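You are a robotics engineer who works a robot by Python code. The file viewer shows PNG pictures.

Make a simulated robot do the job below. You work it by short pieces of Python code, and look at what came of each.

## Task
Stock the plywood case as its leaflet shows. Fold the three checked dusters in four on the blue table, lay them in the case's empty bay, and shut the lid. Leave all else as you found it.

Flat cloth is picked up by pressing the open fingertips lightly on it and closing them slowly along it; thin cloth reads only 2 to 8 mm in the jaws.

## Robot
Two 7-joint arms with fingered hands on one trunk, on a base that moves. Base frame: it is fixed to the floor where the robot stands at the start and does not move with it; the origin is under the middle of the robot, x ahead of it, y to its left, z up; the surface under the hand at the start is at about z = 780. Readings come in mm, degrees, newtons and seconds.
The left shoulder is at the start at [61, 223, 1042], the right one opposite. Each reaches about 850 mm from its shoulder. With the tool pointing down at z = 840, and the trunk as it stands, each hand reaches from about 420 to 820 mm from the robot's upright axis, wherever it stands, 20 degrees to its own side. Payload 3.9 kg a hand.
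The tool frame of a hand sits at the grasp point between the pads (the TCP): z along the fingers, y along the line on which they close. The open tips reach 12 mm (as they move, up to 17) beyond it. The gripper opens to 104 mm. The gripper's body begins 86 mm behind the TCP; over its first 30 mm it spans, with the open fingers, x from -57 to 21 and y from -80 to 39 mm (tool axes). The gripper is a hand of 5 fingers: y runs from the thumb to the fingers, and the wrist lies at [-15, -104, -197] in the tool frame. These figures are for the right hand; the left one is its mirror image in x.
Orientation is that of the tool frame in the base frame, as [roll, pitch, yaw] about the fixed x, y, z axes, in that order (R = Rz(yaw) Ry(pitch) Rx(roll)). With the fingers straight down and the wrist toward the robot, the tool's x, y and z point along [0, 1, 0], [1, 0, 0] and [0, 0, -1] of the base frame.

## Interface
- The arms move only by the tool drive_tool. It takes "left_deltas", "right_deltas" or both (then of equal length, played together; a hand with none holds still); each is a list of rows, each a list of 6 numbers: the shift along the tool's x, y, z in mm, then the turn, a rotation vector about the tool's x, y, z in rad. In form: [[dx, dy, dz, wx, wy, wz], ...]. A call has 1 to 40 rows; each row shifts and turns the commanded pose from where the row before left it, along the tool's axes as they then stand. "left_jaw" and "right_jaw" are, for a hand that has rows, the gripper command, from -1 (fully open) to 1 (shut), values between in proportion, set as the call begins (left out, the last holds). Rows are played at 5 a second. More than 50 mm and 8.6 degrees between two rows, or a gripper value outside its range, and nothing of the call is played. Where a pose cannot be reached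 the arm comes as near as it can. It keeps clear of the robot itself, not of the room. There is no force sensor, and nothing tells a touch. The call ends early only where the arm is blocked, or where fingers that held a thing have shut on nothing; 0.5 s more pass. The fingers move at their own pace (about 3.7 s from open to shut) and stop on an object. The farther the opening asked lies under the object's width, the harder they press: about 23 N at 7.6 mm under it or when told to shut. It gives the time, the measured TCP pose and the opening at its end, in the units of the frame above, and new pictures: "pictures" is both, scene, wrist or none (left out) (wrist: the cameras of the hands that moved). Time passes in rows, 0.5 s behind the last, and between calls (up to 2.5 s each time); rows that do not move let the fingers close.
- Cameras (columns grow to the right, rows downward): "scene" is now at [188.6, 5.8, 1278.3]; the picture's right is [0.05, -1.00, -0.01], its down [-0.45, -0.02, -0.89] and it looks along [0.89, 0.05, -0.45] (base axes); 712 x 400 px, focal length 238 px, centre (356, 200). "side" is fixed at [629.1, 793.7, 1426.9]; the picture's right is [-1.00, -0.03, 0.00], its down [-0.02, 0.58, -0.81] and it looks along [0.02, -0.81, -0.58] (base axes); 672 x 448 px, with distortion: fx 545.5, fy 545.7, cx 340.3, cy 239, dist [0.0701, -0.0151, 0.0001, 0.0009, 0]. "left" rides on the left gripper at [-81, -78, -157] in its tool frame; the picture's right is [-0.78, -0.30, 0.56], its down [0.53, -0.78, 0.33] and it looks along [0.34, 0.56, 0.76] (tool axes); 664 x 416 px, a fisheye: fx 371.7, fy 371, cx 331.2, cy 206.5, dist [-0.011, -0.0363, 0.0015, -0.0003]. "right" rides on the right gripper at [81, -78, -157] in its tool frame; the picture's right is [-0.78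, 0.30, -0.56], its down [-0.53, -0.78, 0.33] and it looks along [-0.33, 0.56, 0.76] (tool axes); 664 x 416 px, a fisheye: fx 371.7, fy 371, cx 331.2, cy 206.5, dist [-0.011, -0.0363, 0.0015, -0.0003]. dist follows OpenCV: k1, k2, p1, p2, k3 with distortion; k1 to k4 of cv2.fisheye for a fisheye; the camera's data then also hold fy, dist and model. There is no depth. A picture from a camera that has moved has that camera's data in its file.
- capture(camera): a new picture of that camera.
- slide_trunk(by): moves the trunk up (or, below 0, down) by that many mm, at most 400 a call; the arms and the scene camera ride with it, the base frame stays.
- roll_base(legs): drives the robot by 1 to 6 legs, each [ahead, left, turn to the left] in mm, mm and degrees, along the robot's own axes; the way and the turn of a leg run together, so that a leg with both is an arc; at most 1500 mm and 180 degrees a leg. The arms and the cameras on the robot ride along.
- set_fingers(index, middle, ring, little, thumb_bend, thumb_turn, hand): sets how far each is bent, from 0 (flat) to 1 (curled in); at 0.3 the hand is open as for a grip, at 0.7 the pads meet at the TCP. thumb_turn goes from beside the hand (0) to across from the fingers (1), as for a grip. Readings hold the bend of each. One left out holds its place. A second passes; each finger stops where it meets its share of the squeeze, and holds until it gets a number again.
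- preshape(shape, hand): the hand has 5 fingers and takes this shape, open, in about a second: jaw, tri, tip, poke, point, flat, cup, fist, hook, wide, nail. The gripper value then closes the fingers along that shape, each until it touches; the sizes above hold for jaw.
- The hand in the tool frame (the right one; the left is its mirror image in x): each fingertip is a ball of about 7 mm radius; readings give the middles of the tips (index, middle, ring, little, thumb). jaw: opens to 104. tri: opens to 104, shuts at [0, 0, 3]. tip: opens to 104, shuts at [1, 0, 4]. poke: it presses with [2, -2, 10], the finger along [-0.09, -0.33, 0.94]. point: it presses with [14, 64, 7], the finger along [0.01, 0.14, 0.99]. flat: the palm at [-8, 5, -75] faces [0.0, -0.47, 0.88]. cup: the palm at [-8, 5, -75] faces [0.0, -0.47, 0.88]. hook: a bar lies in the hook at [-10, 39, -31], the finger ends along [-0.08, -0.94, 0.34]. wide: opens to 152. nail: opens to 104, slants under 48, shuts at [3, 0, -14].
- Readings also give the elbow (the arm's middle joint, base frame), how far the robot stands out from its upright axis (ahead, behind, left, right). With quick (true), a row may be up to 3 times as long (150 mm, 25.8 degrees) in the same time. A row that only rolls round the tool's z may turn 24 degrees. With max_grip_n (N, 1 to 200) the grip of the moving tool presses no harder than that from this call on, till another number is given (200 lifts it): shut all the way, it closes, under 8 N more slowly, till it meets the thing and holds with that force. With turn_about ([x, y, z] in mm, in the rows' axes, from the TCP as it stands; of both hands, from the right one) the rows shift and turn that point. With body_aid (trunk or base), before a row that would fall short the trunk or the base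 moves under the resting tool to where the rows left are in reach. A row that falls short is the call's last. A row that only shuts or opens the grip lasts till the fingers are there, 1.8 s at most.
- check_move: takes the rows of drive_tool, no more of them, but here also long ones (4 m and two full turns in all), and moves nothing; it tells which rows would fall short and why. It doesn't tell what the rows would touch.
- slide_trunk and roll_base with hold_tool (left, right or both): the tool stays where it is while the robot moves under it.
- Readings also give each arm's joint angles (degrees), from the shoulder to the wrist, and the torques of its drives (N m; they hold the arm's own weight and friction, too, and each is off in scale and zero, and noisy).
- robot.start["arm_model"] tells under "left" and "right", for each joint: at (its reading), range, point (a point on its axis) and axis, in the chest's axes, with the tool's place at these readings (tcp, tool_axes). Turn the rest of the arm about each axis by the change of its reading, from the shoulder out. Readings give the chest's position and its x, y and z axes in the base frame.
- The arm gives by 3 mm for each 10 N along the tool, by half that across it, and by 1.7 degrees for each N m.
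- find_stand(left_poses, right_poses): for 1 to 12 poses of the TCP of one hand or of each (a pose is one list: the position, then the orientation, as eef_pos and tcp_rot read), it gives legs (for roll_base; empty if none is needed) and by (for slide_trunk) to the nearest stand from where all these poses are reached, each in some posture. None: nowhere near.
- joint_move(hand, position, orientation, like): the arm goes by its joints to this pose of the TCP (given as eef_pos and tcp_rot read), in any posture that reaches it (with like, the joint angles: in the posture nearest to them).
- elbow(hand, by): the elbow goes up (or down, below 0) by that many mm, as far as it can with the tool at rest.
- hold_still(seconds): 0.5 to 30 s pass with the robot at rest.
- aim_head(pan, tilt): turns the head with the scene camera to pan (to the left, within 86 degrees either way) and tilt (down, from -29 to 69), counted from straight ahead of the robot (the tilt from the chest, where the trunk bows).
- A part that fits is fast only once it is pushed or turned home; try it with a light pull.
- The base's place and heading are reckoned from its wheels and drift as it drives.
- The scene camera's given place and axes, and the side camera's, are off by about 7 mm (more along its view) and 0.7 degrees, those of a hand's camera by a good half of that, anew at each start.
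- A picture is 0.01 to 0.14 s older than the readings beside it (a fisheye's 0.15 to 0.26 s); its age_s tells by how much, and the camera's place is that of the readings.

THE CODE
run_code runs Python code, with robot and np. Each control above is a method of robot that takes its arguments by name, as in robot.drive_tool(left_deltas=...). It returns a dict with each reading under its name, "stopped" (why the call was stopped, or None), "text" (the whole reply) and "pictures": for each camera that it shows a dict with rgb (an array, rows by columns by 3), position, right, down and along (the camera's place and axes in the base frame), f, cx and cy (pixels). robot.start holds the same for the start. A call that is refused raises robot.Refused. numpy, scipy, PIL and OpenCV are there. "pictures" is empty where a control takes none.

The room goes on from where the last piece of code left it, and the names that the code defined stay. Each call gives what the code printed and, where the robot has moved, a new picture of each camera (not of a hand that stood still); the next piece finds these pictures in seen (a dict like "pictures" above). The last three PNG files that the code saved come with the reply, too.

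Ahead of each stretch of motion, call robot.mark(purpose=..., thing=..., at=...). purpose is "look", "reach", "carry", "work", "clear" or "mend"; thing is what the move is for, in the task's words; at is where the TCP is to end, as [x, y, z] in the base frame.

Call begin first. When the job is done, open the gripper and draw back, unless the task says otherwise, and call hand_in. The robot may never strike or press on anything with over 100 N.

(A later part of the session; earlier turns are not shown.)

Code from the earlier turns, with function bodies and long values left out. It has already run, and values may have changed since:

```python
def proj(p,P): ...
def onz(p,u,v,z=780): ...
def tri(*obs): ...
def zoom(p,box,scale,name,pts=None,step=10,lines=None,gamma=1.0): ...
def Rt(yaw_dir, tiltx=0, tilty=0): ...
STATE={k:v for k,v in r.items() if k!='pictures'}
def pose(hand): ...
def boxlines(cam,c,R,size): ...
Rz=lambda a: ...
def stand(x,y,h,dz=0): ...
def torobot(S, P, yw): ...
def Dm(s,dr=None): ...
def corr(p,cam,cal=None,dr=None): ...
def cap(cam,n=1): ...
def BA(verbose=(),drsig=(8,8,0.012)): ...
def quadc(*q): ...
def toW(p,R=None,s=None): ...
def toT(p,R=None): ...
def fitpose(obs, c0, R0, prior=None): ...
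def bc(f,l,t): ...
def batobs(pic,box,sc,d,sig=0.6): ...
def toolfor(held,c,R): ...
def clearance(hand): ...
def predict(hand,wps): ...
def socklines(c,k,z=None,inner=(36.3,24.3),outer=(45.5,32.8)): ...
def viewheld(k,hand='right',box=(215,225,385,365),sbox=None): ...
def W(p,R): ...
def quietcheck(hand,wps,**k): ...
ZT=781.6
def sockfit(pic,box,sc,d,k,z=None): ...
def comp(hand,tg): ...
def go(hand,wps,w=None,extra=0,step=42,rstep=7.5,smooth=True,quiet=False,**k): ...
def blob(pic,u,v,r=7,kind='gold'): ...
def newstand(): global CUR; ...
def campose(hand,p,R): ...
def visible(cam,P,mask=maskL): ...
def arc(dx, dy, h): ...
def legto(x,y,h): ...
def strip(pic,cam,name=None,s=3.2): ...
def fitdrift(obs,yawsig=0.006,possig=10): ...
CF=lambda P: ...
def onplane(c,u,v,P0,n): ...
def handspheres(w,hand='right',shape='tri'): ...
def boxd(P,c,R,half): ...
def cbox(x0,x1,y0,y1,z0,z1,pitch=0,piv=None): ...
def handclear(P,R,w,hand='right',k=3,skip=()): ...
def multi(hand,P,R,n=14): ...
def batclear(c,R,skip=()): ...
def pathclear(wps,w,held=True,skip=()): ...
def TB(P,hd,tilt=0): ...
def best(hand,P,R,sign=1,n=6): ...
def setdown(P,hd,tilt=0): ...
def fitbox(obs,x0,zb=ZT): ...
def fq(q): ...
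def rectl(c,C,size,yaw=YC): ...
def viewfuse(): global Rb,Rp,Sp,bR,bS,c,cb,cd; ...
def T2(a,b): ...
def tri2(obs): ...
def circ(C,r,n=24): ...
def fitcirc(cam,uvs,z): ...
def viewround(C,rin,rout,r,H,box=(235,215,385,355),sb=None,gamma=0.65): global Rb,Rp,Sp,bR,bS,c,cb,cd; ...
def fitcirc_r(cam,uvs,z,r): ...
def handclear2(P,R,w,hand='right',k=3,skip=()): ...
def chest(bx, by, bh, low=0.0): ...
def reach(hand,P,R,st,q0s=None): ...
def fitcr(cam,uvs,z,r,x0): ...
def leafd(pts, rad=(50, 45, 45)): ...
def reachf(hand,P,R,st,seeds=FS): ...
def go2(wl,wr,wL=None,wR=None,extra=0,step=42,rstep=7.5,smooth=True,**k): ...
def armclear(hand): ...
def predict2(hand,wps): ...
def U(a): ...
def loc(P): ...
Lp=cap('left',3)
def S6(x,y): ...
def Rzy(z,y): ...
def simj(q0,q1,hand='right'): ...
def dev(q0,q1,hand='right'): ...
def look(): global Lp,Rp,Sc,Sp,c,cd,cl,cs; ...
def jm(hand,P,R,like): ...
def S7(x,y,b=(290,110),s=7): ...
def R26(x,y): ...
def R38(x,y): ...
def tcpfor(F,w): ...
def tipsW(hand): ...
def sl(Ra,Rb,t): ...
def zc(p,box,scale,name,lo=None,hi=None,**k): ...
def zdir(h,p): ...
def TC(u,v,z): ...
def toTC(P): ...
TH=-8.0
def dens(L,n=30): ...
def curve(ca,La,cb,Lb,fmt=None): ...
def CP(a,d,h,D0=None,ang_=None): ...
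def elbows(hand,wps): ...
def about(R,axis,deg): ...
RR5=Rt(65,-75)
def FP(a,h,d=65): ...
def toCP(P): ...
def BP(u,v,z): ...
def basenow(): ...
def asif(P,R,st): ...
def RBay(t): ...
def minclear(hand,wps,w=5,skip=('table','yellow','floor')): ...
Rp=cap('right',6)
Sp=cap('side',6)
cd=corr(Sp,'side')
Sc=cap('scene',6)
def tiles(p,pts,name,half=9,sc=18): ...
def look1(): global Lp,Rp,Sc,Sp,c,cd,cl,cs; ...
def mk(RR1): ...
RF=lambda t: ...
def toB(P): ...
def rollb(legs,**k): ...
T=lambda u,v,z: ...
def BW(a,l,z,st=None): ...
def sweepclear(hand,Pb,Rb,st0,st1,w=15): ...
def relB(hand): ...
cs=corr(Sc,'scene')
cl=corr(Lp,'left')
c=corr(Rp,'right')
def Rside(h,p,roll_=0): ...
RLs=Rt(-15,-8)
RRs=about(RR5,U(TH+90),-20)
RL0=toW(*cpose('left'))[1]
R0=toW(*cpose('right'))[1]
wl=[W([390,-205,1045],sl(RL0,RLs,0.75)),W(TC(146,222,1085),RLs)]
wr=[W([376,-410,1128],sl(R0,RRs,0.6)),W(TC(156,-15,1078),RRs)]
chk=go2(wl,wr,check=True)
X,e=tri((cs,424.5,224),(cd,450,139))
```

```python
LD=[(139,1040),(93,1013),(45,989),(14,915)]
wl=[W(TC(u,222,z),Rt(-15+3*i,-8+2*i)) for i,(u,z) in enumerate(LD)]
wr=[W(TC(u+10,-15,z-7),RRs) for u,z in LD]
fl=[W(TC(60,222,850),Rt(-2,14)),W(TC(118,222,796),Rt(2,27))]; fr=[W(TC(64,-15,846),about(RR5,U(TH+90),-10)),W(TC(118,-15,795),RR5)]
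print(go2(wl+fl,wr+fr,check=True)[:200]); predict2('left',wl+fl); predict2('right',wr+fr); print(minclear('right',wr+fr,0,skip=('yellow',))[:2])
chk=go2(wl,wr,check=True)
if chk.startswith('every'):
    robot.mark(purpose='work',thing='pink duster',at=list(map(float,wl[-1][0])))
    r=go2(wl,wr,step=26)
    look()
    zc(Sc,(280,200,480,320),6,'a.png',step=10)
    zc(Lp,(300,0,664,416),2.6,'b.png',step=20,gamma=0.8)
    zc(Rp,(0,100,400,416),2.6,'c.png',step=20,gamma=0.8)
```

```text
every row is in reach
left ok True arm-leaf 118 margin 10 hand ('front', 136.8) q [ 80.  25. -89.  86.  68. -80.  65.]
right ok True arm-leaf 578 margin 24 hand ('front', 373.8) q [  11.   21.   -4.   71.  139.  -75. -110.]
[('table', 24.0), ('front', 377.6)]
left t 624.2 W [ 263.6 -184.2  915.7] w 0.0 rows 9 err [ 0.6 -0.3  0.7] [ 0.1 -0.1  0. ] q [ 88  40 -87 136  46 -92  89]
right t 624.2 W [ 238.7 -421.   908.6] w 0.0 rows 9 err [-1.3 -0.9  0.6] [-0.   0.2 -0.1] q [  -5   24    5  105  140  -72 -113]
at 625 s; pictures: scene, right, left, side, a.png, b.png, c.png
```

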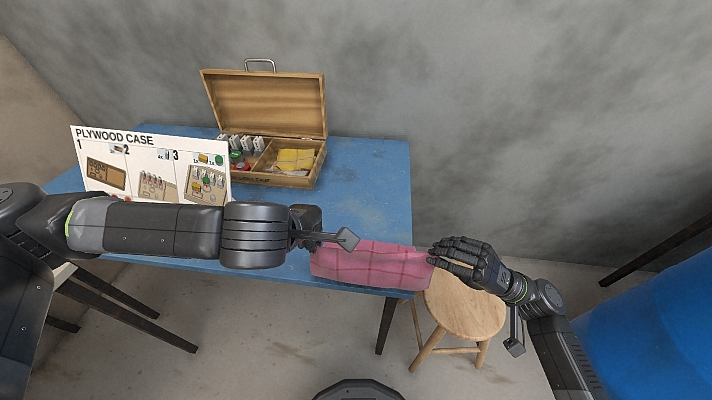

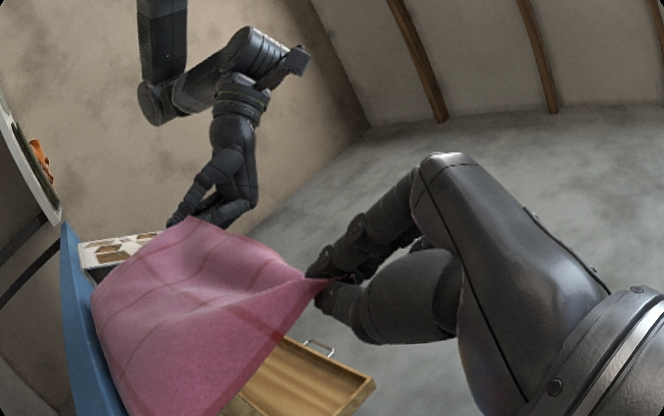

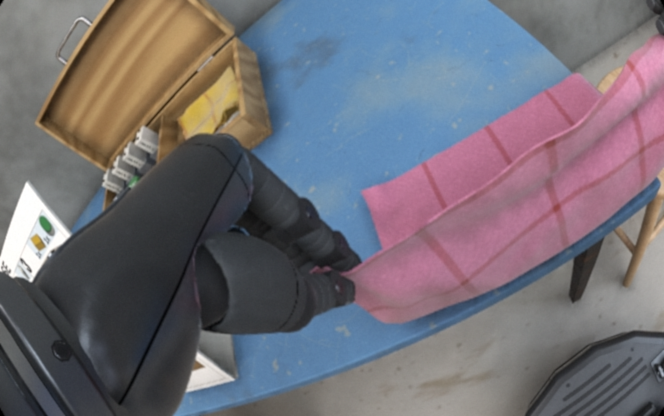

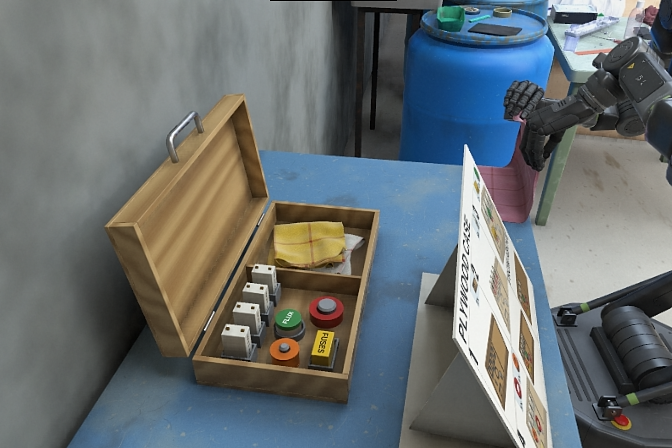

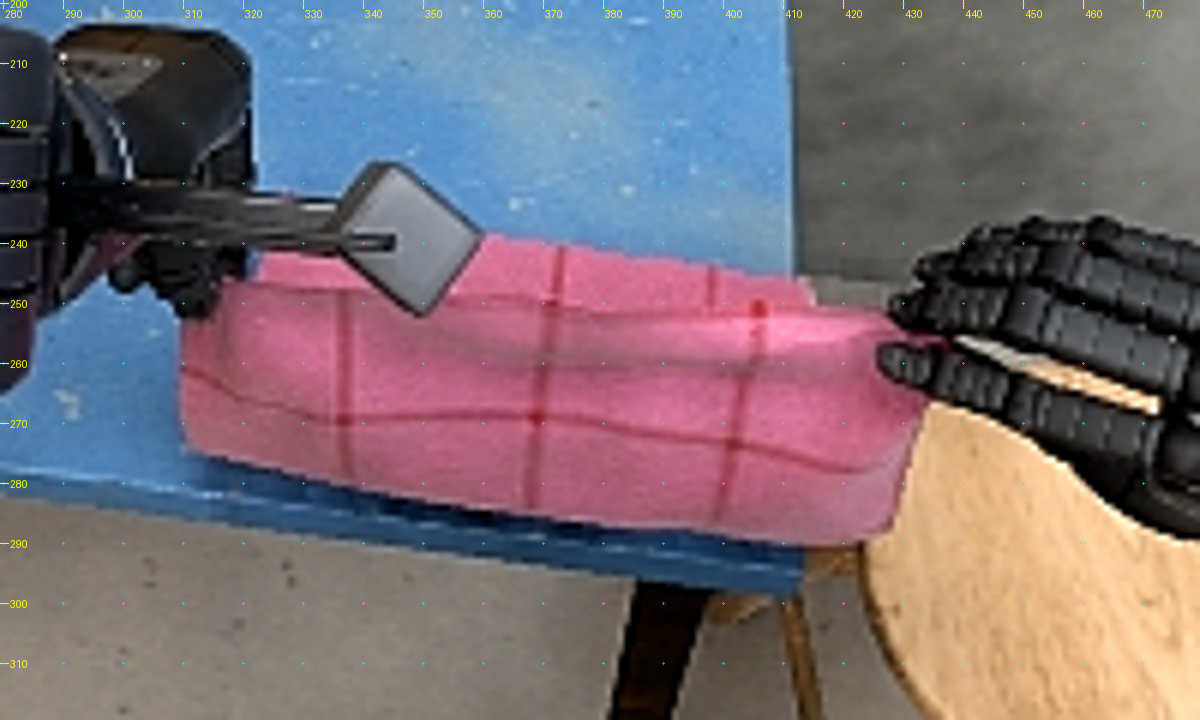

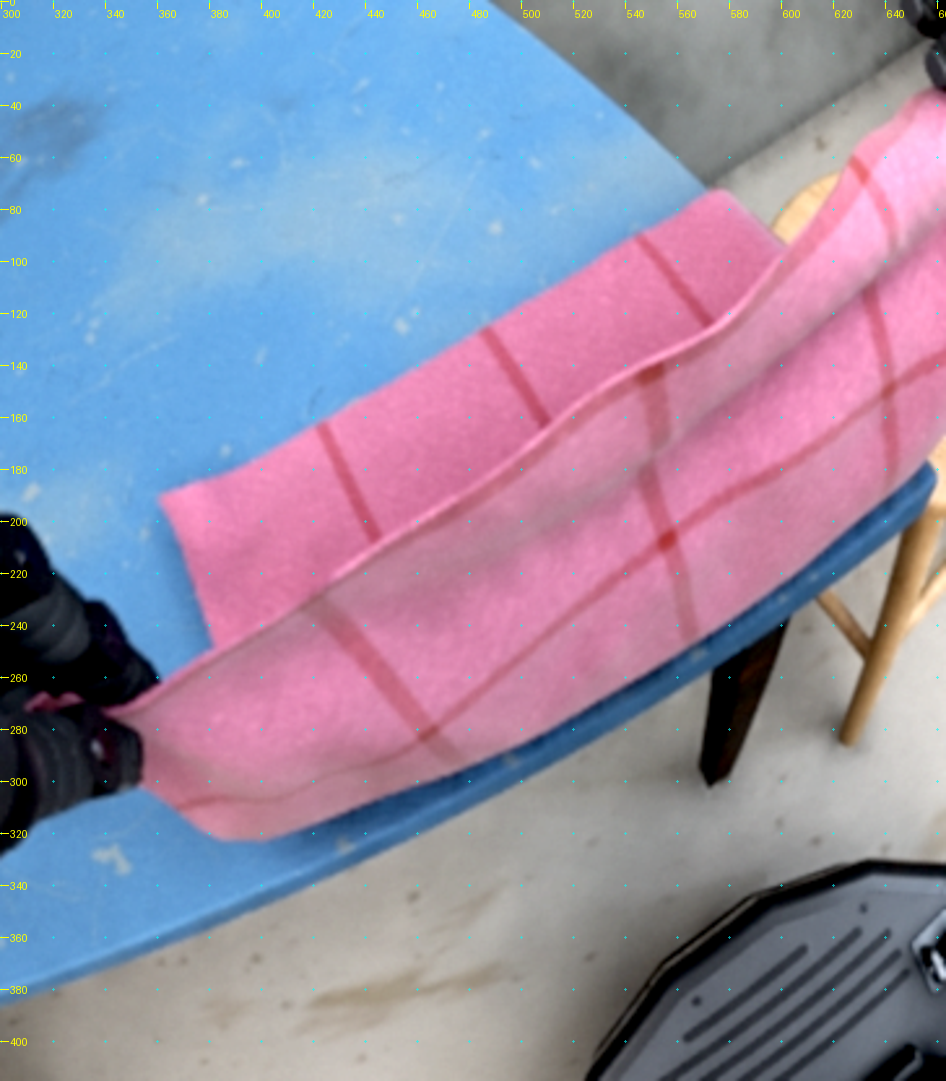

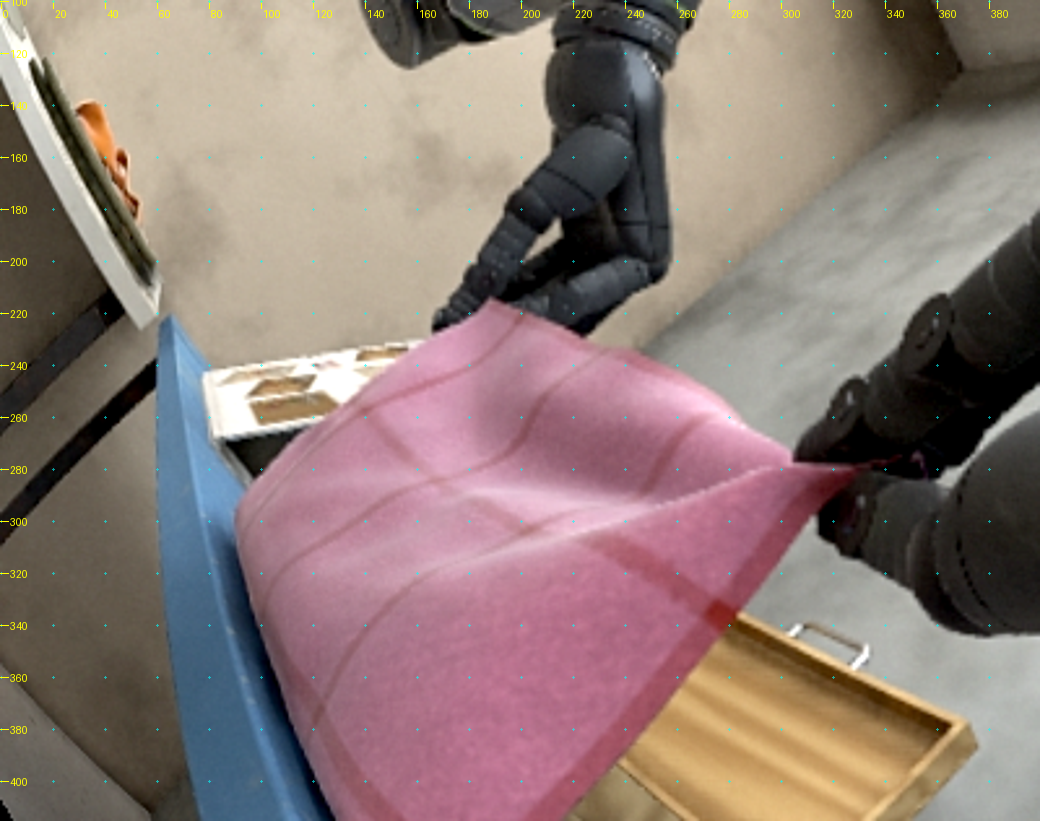

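```python
for n,uv in [('c0',(360.5,190)),('l1',(423,162)),('l2',(486,126)),('l3',(545,89.5)),('l1b',(444,207)),('l2b',(510,162)),('left edge',(381.5,248))]:
    print(n,toTC(onz(cl,*uv,783)).round(1))
for n,uv in [('l2',(373,240.3)),('l3',(398,243.7)),('edge',(412,245.5))]: print('scene',n,toTC(onz(cs,*uv,783)).round(1))
for n,obs in [('t2',[(cs,372,251.7),(cl,550,143)]),('t3',[(cs,406,251),(cl,629,61),(c,268,261)]),('t1',[(cs,336.7,248),(cl,421,228)]),('R corner side',[(cs,435,257),(c,355,277)]),('R side l1',[(cs,431,273),(c,277,334)])]:
    X,e=tri(*obs); print(n,toTC(X).round(1),e)
for h in ('left','right'): print(h,toTC(toW(pose(h)[0])).round(1),np.array([toTC(t) for t in tipsW(h)]).round(1)[[0,1,4]].tolist())
```

```text
c0 [151.6 241.4 783. ]
l1 [140.1 173.9 783. ]
l2 [136.4 105.7 783. ]
l3 [135.1  36.6 783. ]
l1b [ 88.7 176.1 783. ]
l2b [ 92.3 106.6 783. ]
left edge [ 84.7 242.6 783. ]
scene l2 [136.1 106.6 783. ]
scene l3 [134.   38.4 783. ]
scene edge [133.3   0.9 783. ]
t2 [ 16.7 103.4 918.9] [[0.2, -0.4], [0.5, 1.9]]
t3 [ 25.7  38.6 915.8] [[-1.2, 1.0], [1.3, 11.3], [13.3, 1.7]]
t1 [ 19.1 175.7 911.5] [[0.3, 0.1], [-1.2, 0.3]]
R corner side [ 23.9 -22.8 917.6] [[1.6, -1.1], [-7.1, -0.8]]
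R side l1 [ 14.1 -22.9 867.5] [[0.4, -0.4], [-2.6, -0.6]]
left [ 14.6 221.8 915.7] [[19.6, 215.9, 911.0], [19.1, 234.0, 911.5], [10.2, 225.2, 911.6]]
right [ 22.9 -16.1 908.6] [[18.0, -9.9, 909.0], [33.2, -14.3, 915.7], [28.2, -15.5, 905.1]]
at 625 s; pictures: none, as the robot has not moved
```

```python
D0=np.array([141.,243.]); ang=-1.9
def CU(d,v,h): 
    uf=141-(243-v)*np.tan(np.radians(1.9)); return TC(uf-d,v,ZT+2+h)
wl=[W(CU(96,222,86),Rt(-4,6)),W(CU(60,222,49),Rt(-1,17)),W(CU(25,222,13.5),Rt(2,27))]
wr=[W(CU(88,-15,80),about(RR5,U(TH+90),-18)),W(CU(54,-15,44),about(RR5,U(TH+90),-12)),W(CU(21,-15,10.5),about(RR5,U(TH+90),-4))]
chk=go2(wl,wr,check=True); print(chk[:200],minclear('right',wr,0,skip=('yellow',))[:1])
if chk.startswith('every'):
    robot.mark(purpose='work',thing='pink duster',at=list(map(float,wl[-1][0])))
    r=go2(wl,wr,step=20)
    look()
    zc(Sc,(290,210,460,310),7,'a.png',step=10)
    zc(Lp,(280,0,664,416),2.6,'b.png',step=20,gamma=0.8)
    zc(Rp,(60,120,460,416),2.8,'c.png',step=20,gamma=0.8)
```

```text
every row is in reach [('table', 23.1)]
left t 626.9 W [ 363.9 -197.7  797.6] w 0.0 rows 8 err [0.7 0.3 0.5] [ 0.2  0.2 -0.3] q [ 80  25 -88  87  68 -81  65]
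right t 626.9 W [ 325.8 -432.8  795.5] w 0.0 rows 8 err [-0.7 -0.6  1.4] [-0.  -0.  -0.2] q [  10   20   -2   72  138  -78 -113]
at 627 s; pictures: scene, right, left, side, a.png, b.png, c.png
```

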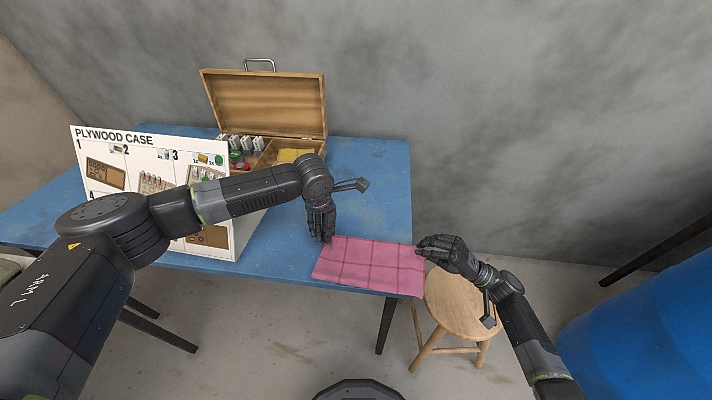

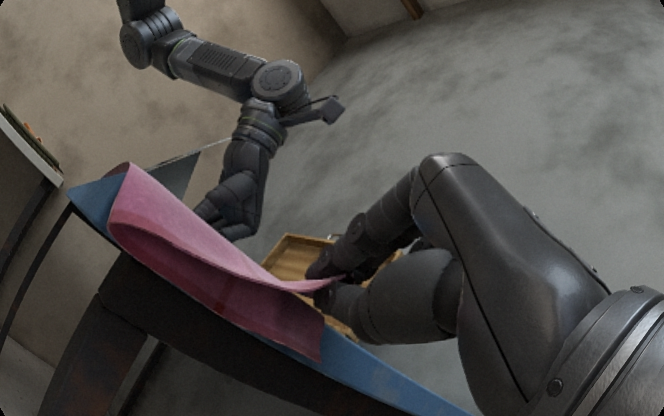

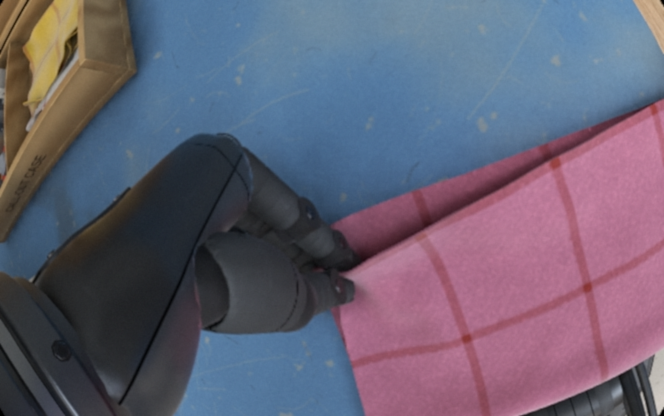

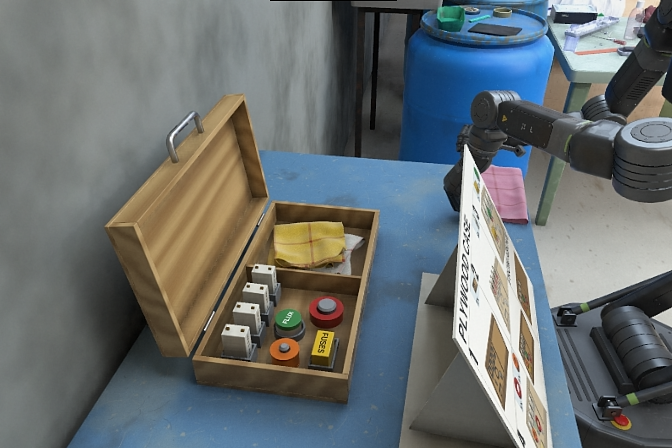

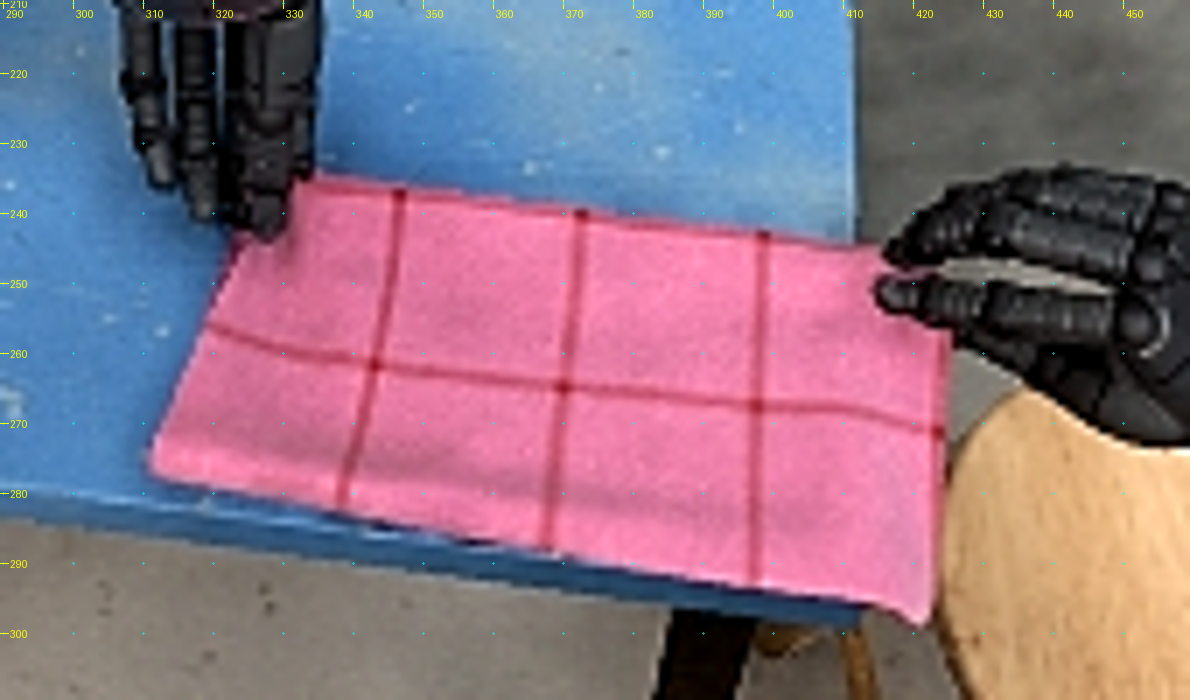

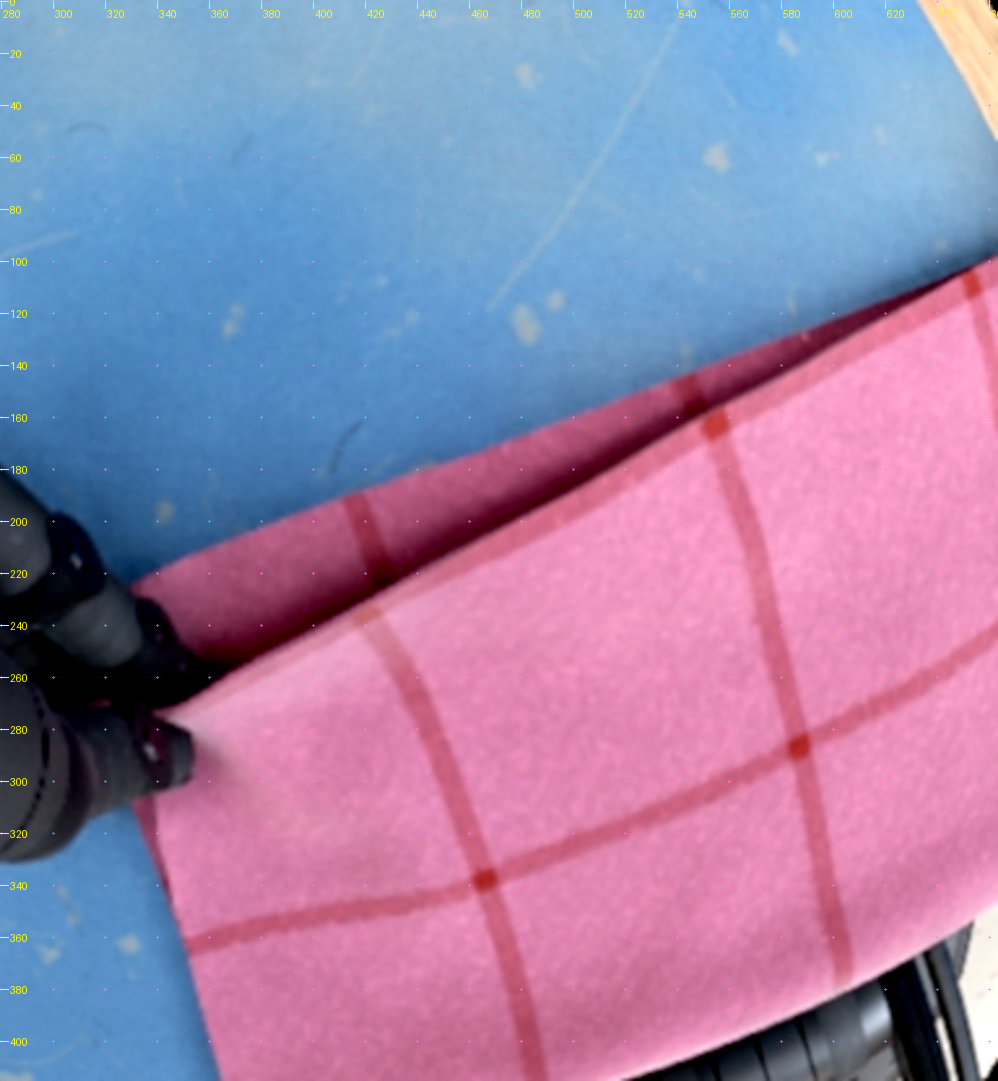

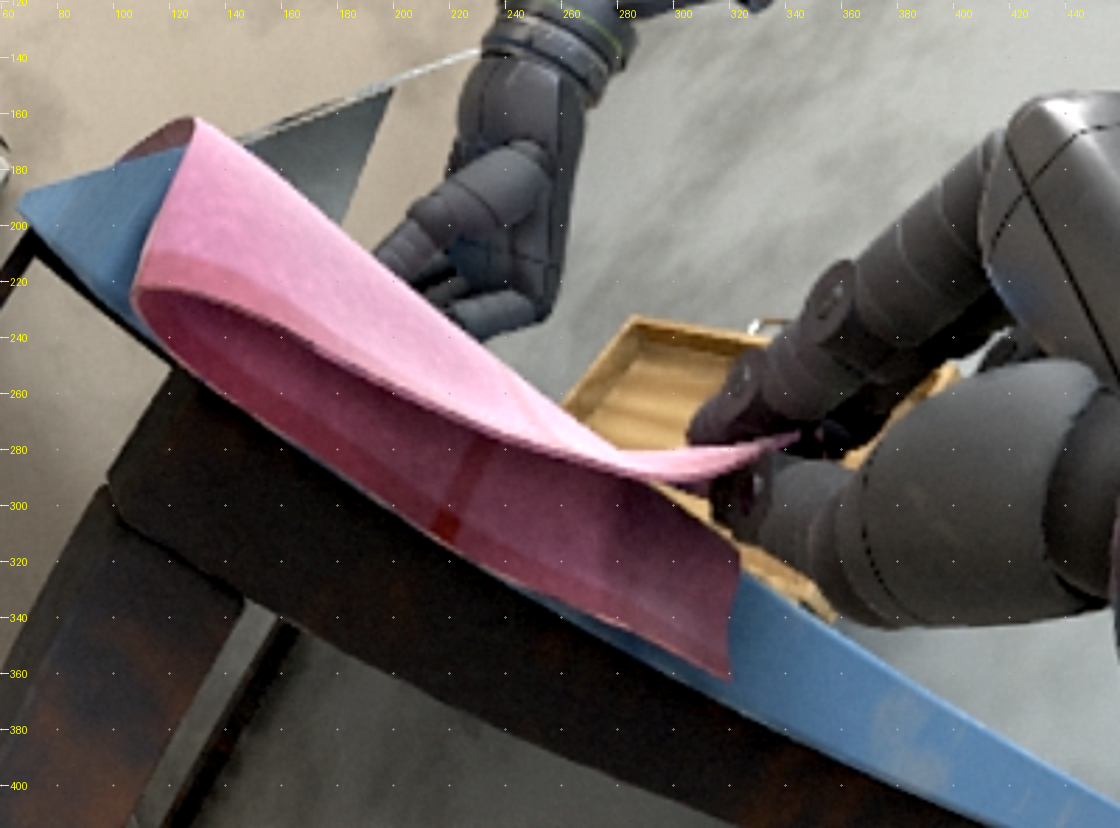

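```python
look()
zoom(Sc,(150,120,560,400),2.5,'a.png',step=0)
zoom(Rp,(0,0,664,416),1.5,'b.png',step=0)
zoom(Lp,(0,0,664,416),1.5,'c.png',step=0)
for h in ['left','right']:
    p,R=toW(*pose(h)); print(h,toTC(p),STATE[h+'_grip_width']); print(np.array([toTC(x) for x in tipsW(h)]).round(1) if True else '')
```

```text
left [115.89426401 222.46655364 797.6       ] 0.0
[[119.2 217.  791. ]
 [116.  234.7 791.7]
 [110.2 249.9 797.4]
 [115.8 265.9 806.6]
 [109.6 224.9 796.2]]
right [110.88258939 -15.68124316 795.5       ] 0.0
[[106.3  -9.5 797.2]
 [123.4 -13.4 798.7]
 [137.3 -24.5 797.8]
 [147.9 -38.6 801.6]
 [114.6 -15.  790.2]]
at 627 s; pictures: a.png, b.png, c.png
```

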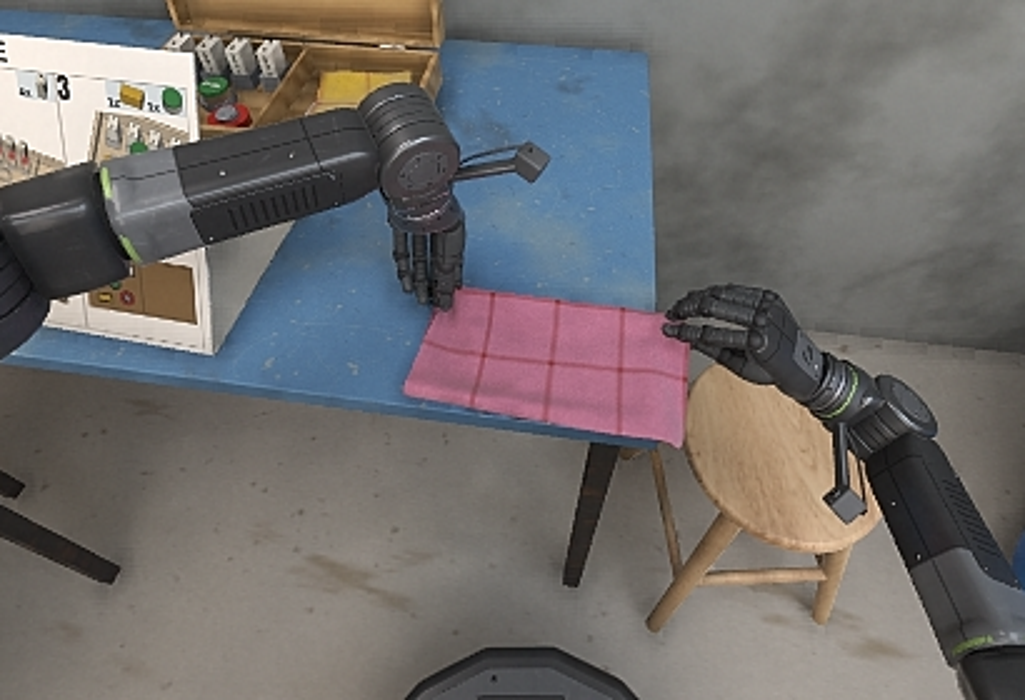

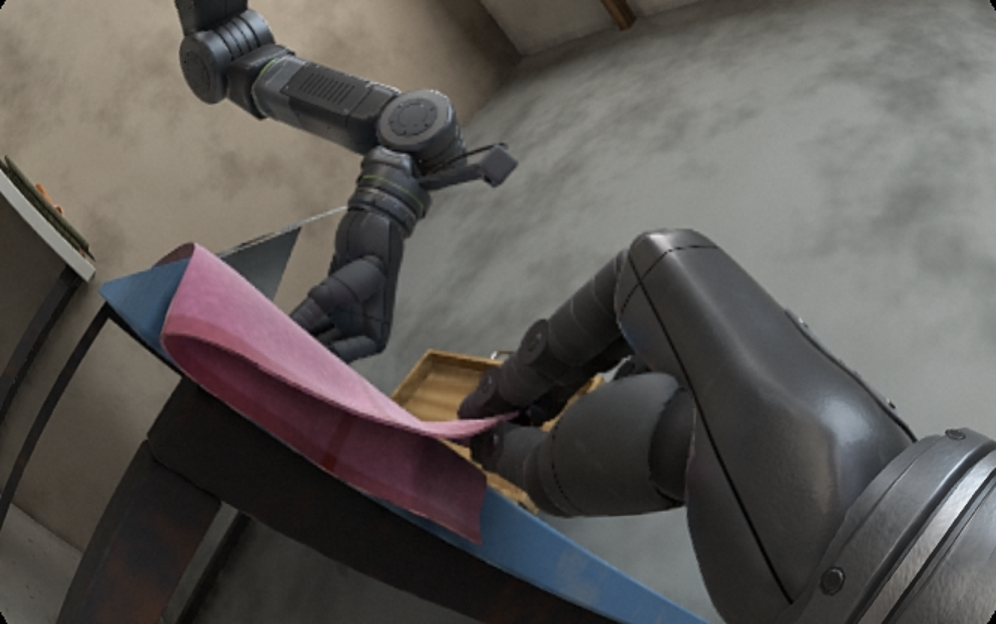

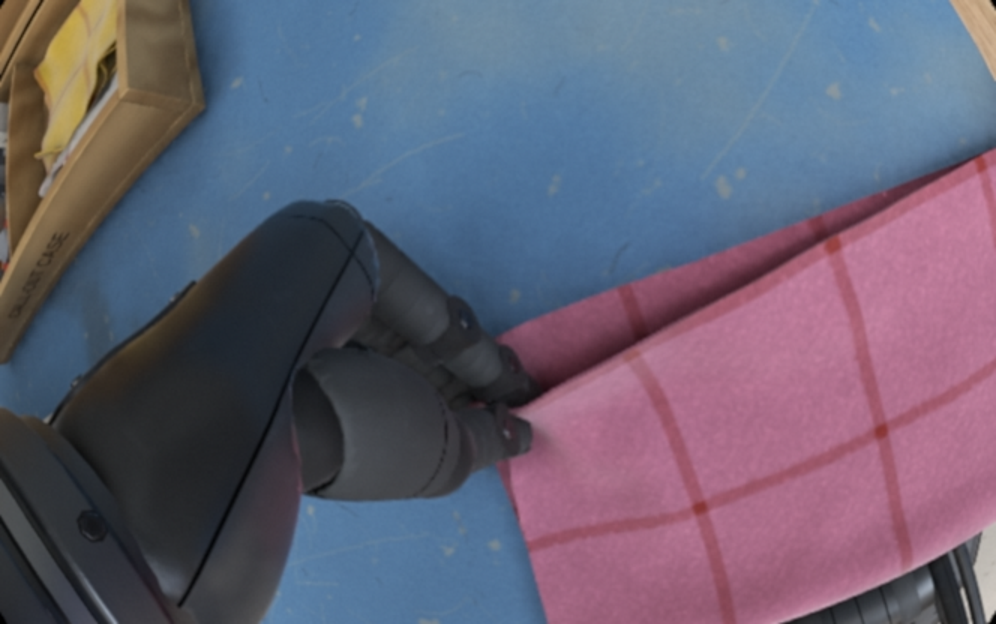

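```python
R5b=about(RR5,U(TH+90),-4)
robot.mark(purpose='clear',thing='pink duster',at=[float(x) for x in CP(-22,-12,75)])
wl=[W(CU(24,222,17.5),Rt(2,27))]; wr=[W(CU(21,-15,15),R5b)]
go2(wl,wr,wL=16,wR=18,extra=3,step=3)
wl=[W(CP(12,-12,26),Rt(2,27))+(14,),W(CP(-22,-12,75),Rt(3,20))+(25,)]
wr=[W(CU(21,-38,13),R5b)+(12,),W(CU(30,-62,8),RR5)+(16,)]
print(go2(wl,wr,check=True))
go2(wl,wr)
look1()
zoom(Sc,(150,120,560,400),2.5,'a.png',step=0)
zoom(Rp,(0,0,664,416),1.5,'b.png',step=0)
zoom(Lp,(0,0,664,416),1.5,'c.png',step=0)
```

```text
left t 628.7 W [ 364.3 -198.   801.3] w 17.4 rows 5 err [-0.   0.2  0.2] [ 0.1  0.3 -0.2] q [ 80  25 -88  87  68 -82  65]
right t 628.7 W [ 326.  -432.9  799.2] w 18.4 rows 5 err [-0.5 -0.7  0.6] [-0.  -0.  -0.1] q [  10   21   -2   72  138  -77 -113]
every row is in reach
left t 630.3 W [ 407.4 -161.4  858.5] w 17.4 rows 6 err [ 0.1 -0.2 -0.1] [ 0.3  0.  -0.2] q [ 86  30 -86  88  68 -82  62]
right t 630.3 W [ 308.8 -478.7  792.9] w 18.4 rows 6 err [-0.8 -1.4  1.3] [-0.1  0.2  0.2] q [   8   25    0   71  142  -80 -109]
at 631 s; pictures: scene, right, left, side, a.png, b.png, c.png
```

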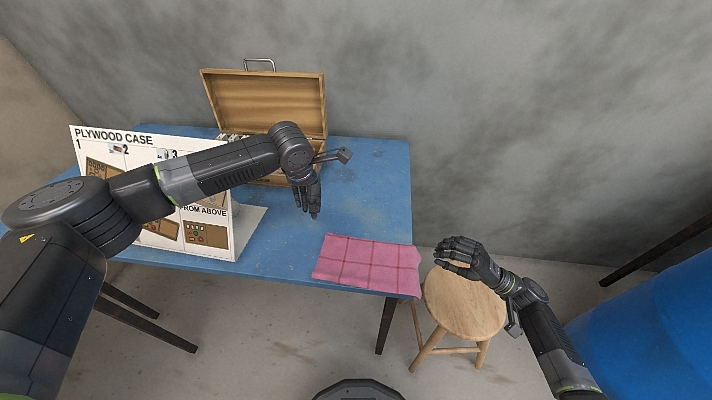

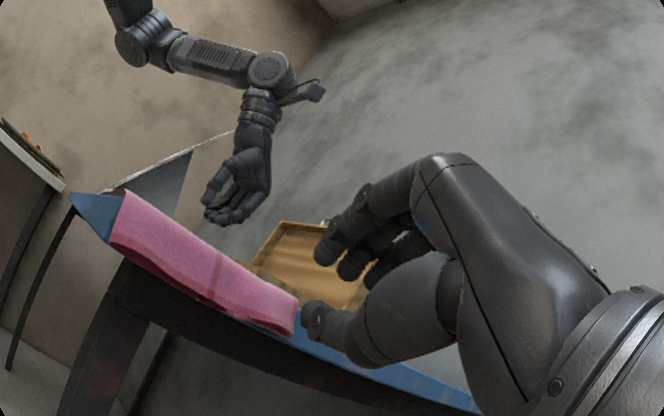

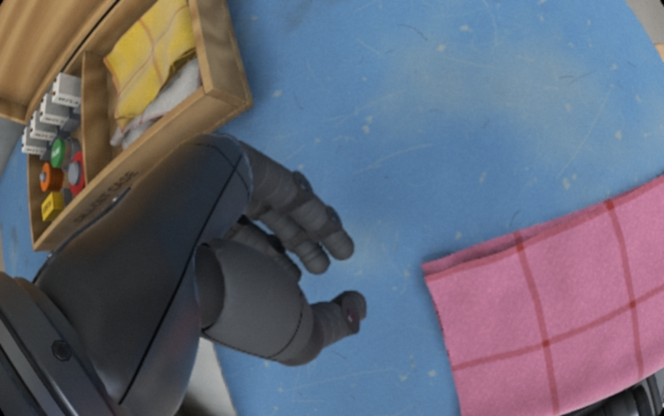

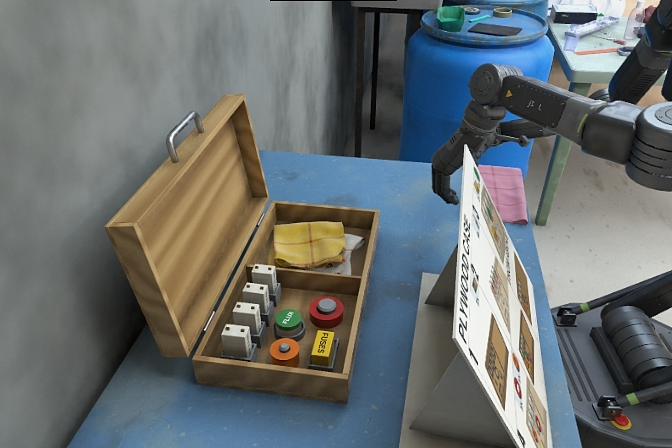

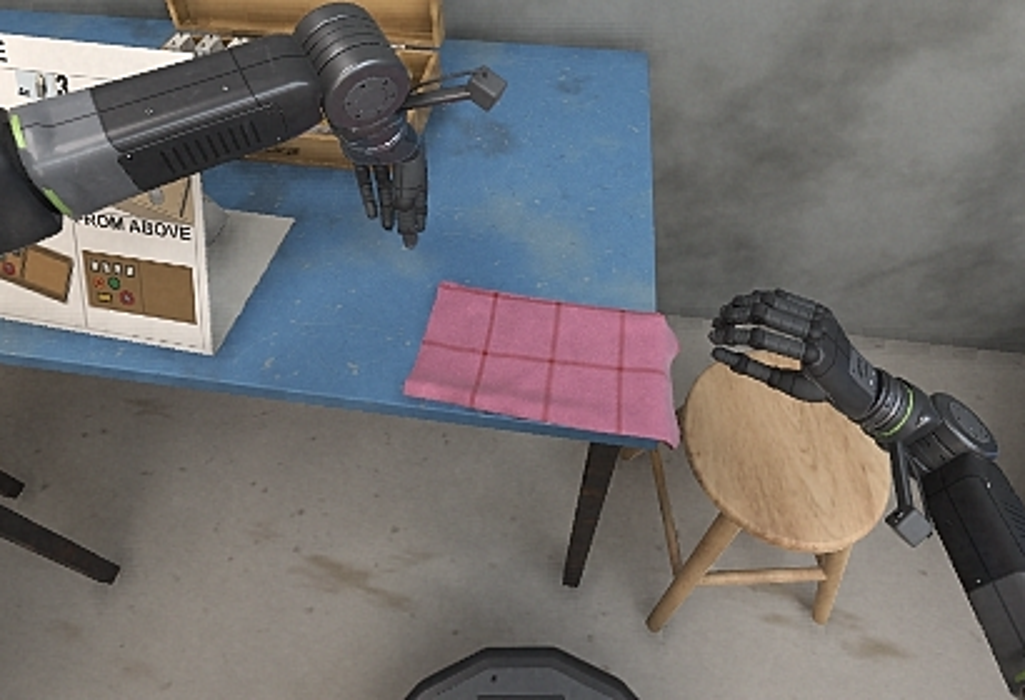

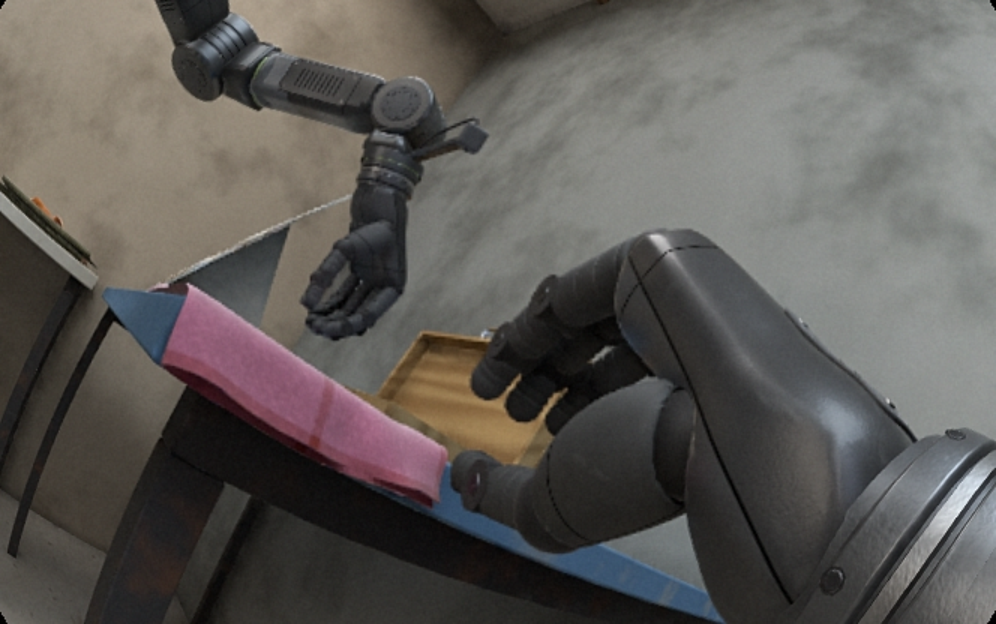

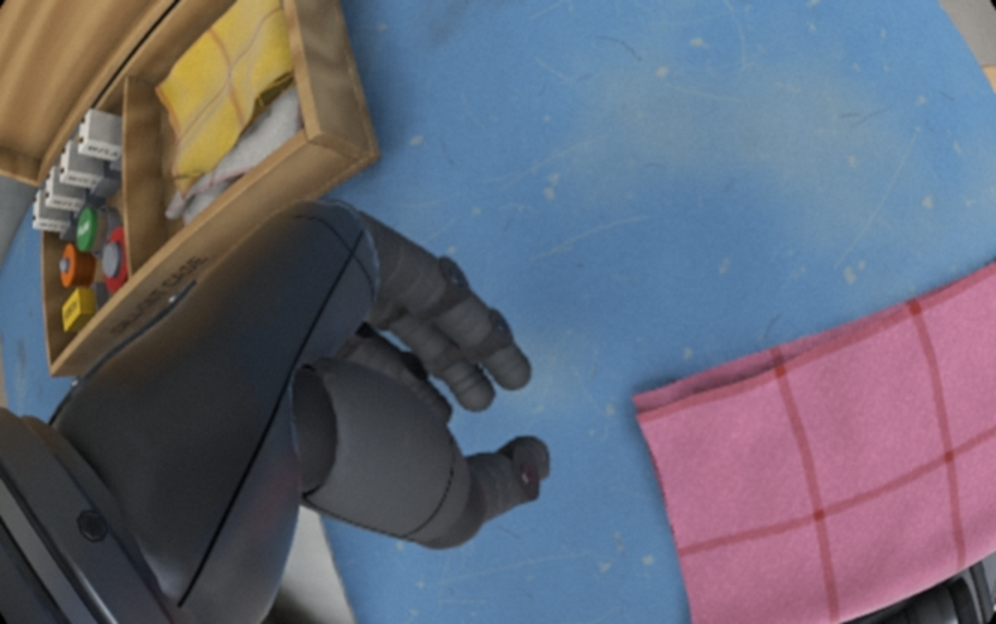

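```python
look()
zoom(Sc,(300,220,440,310),8,'a.png',step=10)
zoom(Rp,(80,160,340,370),4,'b.png',step=20)
zoom(Lp,(400,150,664,416),3.5,'c.png',step=20)
```

```text
at 631 s; pictures: a.png, b.png, c.png
```

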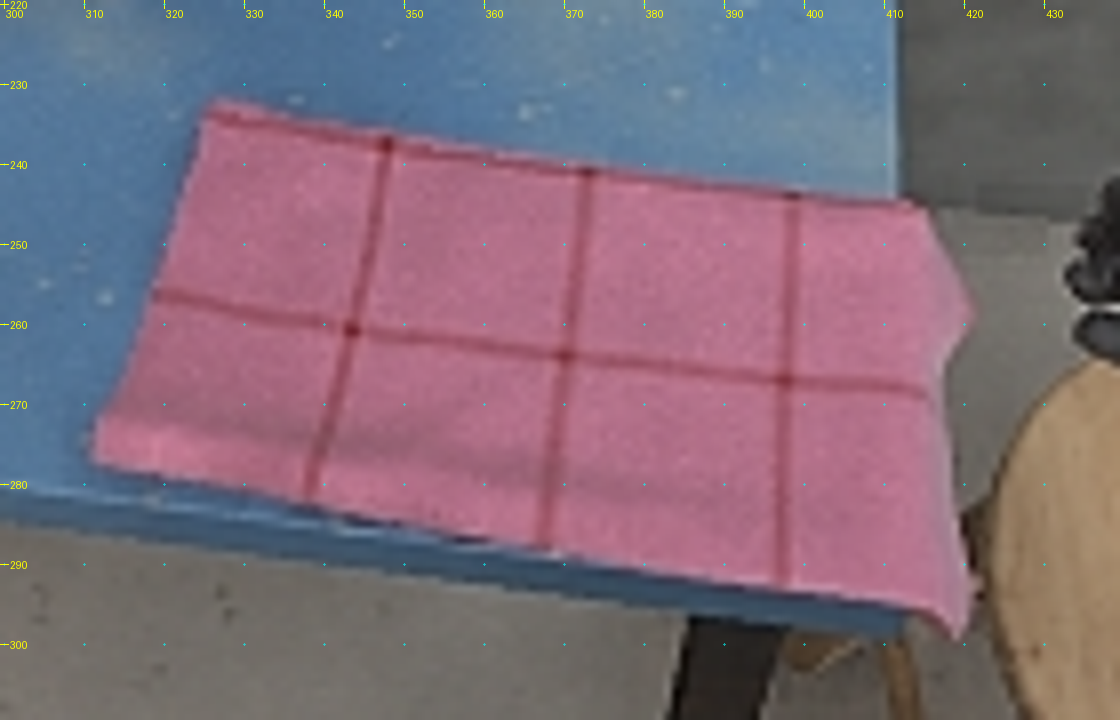

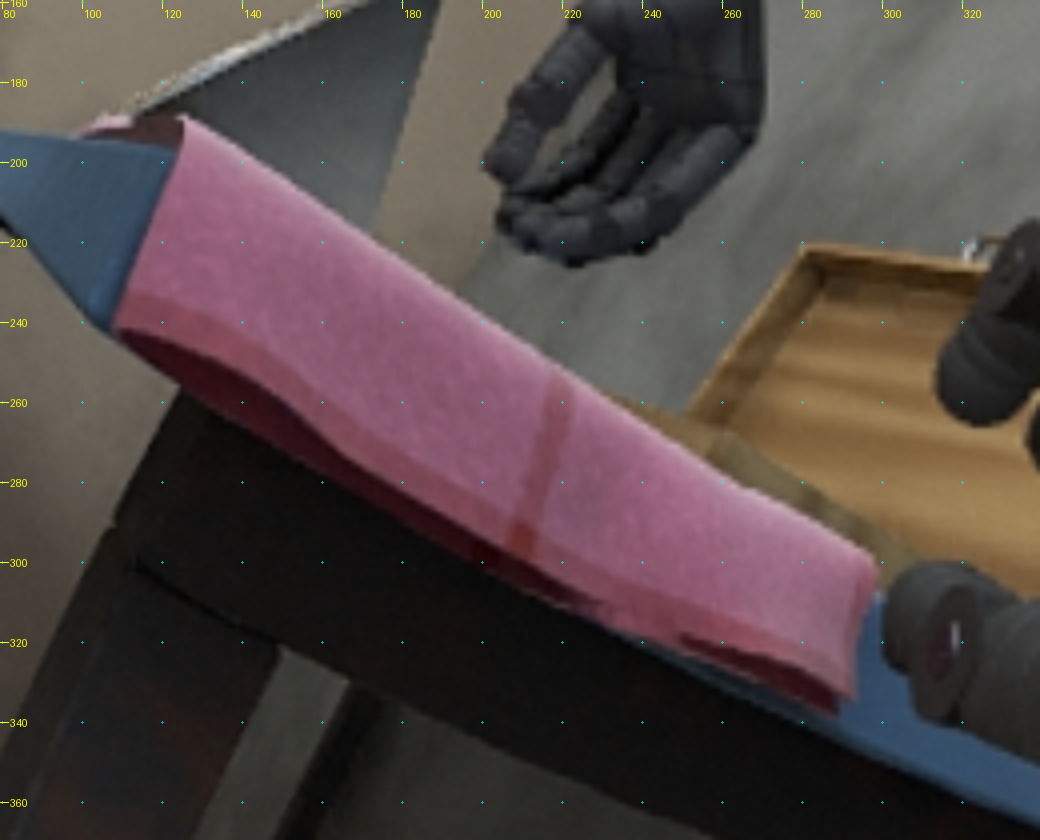

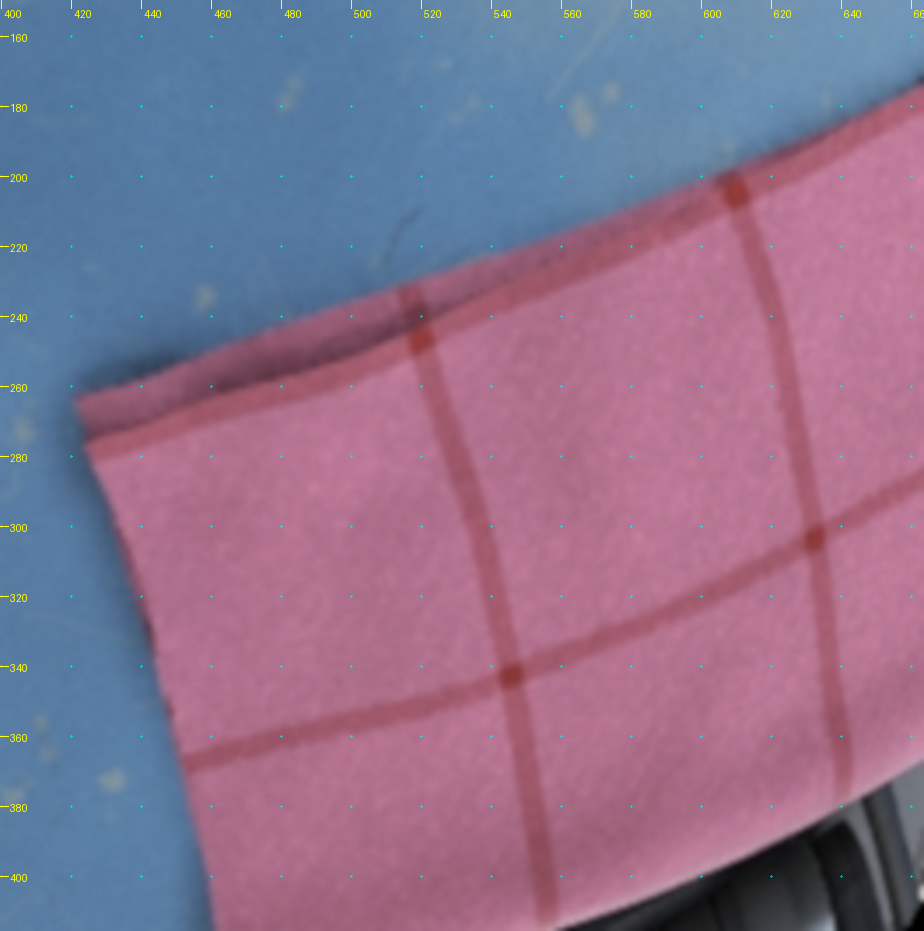

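```python
for nm,uv in [('LL far corner',(421,264)),('up corner',(423.5,276)),('line1 low',(515,231)),('line1 up',(519,247)),('line2',(610,204)),('X1',(545.5,342.5)),('X2',(632,303.5)),('left mid',(452,368))]:
    print(nm,toTC(onz(cl,*uv,z=ZT+3)).round(1))
for nm,uv in [('FL',(326,231.8)),('l1',(348,237.3)),('l2',(373,241)),('l3',(398.7,244)),('X1',(343.5,260.5)),('X2',(370,264)),('X3',(397.7,267)),('NL',(310.7,277.3)),('N3',(397.3,292.7))]:
    print(nm,toTC(onz(cs,*uv,z=ZT+4)).round(1))
for vv in (-5,-12,-20,-28):
    print(vv,[toTC(onplane(c,*uv,TC(0,vv,0),U(TH+90))).round(0).tolist() for uv in [(108,242),(200,299),(209,300),(288,338),(293,333),(160,276)]])
# slab edges overlay
L=[proj(c,[TC(u,0,z) for u in np.linspace(0,300,20)]) for z in (782,751)]
zoom(Rp,(80,160,340,370),4,'b.png',step=20,lines=L)
```

```text
LL far corner [144.  240.3 784.6]
up corner [135.9 241.3 784.6]
line1 low [142.8 174.5 784.6]
line1 up [132.3 175.3 784.6]
line2 [134.3 105.2 784.6]
X1 [ 64.5 175.4 784.6]
X2 [ 64.6 106.8 784.6]
left mid [ 67.5 241.9 784.6]
FL [145.3 240.3 785.6]
l1 [135.1 175.8 785.6]
l2 [132.  106.2 785.6]
l3 [131.6  36.8 785.6]
X1 [ 63.  175.6 785.6]
X2 [ 62.2 107.6 785.6]
X3 [ 63.2  38.2 785.6]
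NL [  7.6 246.7 785.6]
N3 [ -2.2  38.  785.6]
-5 [[4.0, -5.0, 753.0], [68.0, -5.0, 753.0], [74.0, -5.0, 755.0], [143.0, -5.0, 756.0], [145.0, -5.0, 761.0], [39.0, -5.0, 753.0]]
-12 [[3.0, -12.0, 753.0], [65.0, -12.0, 753.0], [70.0, -12.0, 755.0], [137.0, -12.0, 756.0], [139.0, -12.0, 761.0], [37.0, -12.0, 753.0]]
-20 [[1.0, -20.0, 754.0], [61.0, -20.0, 753.0], [66.0, -20.0, 755.0], [130.0, -20.0, 757.0], [132.0, -20.0, 761.0], [34.0, -20.0, 753.0]]
-28 [[-0.0, -28.0, 754.0], [57.0, -28.0, 754.0], [62.0, -28.0, 756.0], [123.0, -28.0, 757.0], [125.0, -28.0, 761.0], [31.0, -28.0, 754.0]]
at 631 s; pictures: b.png
```

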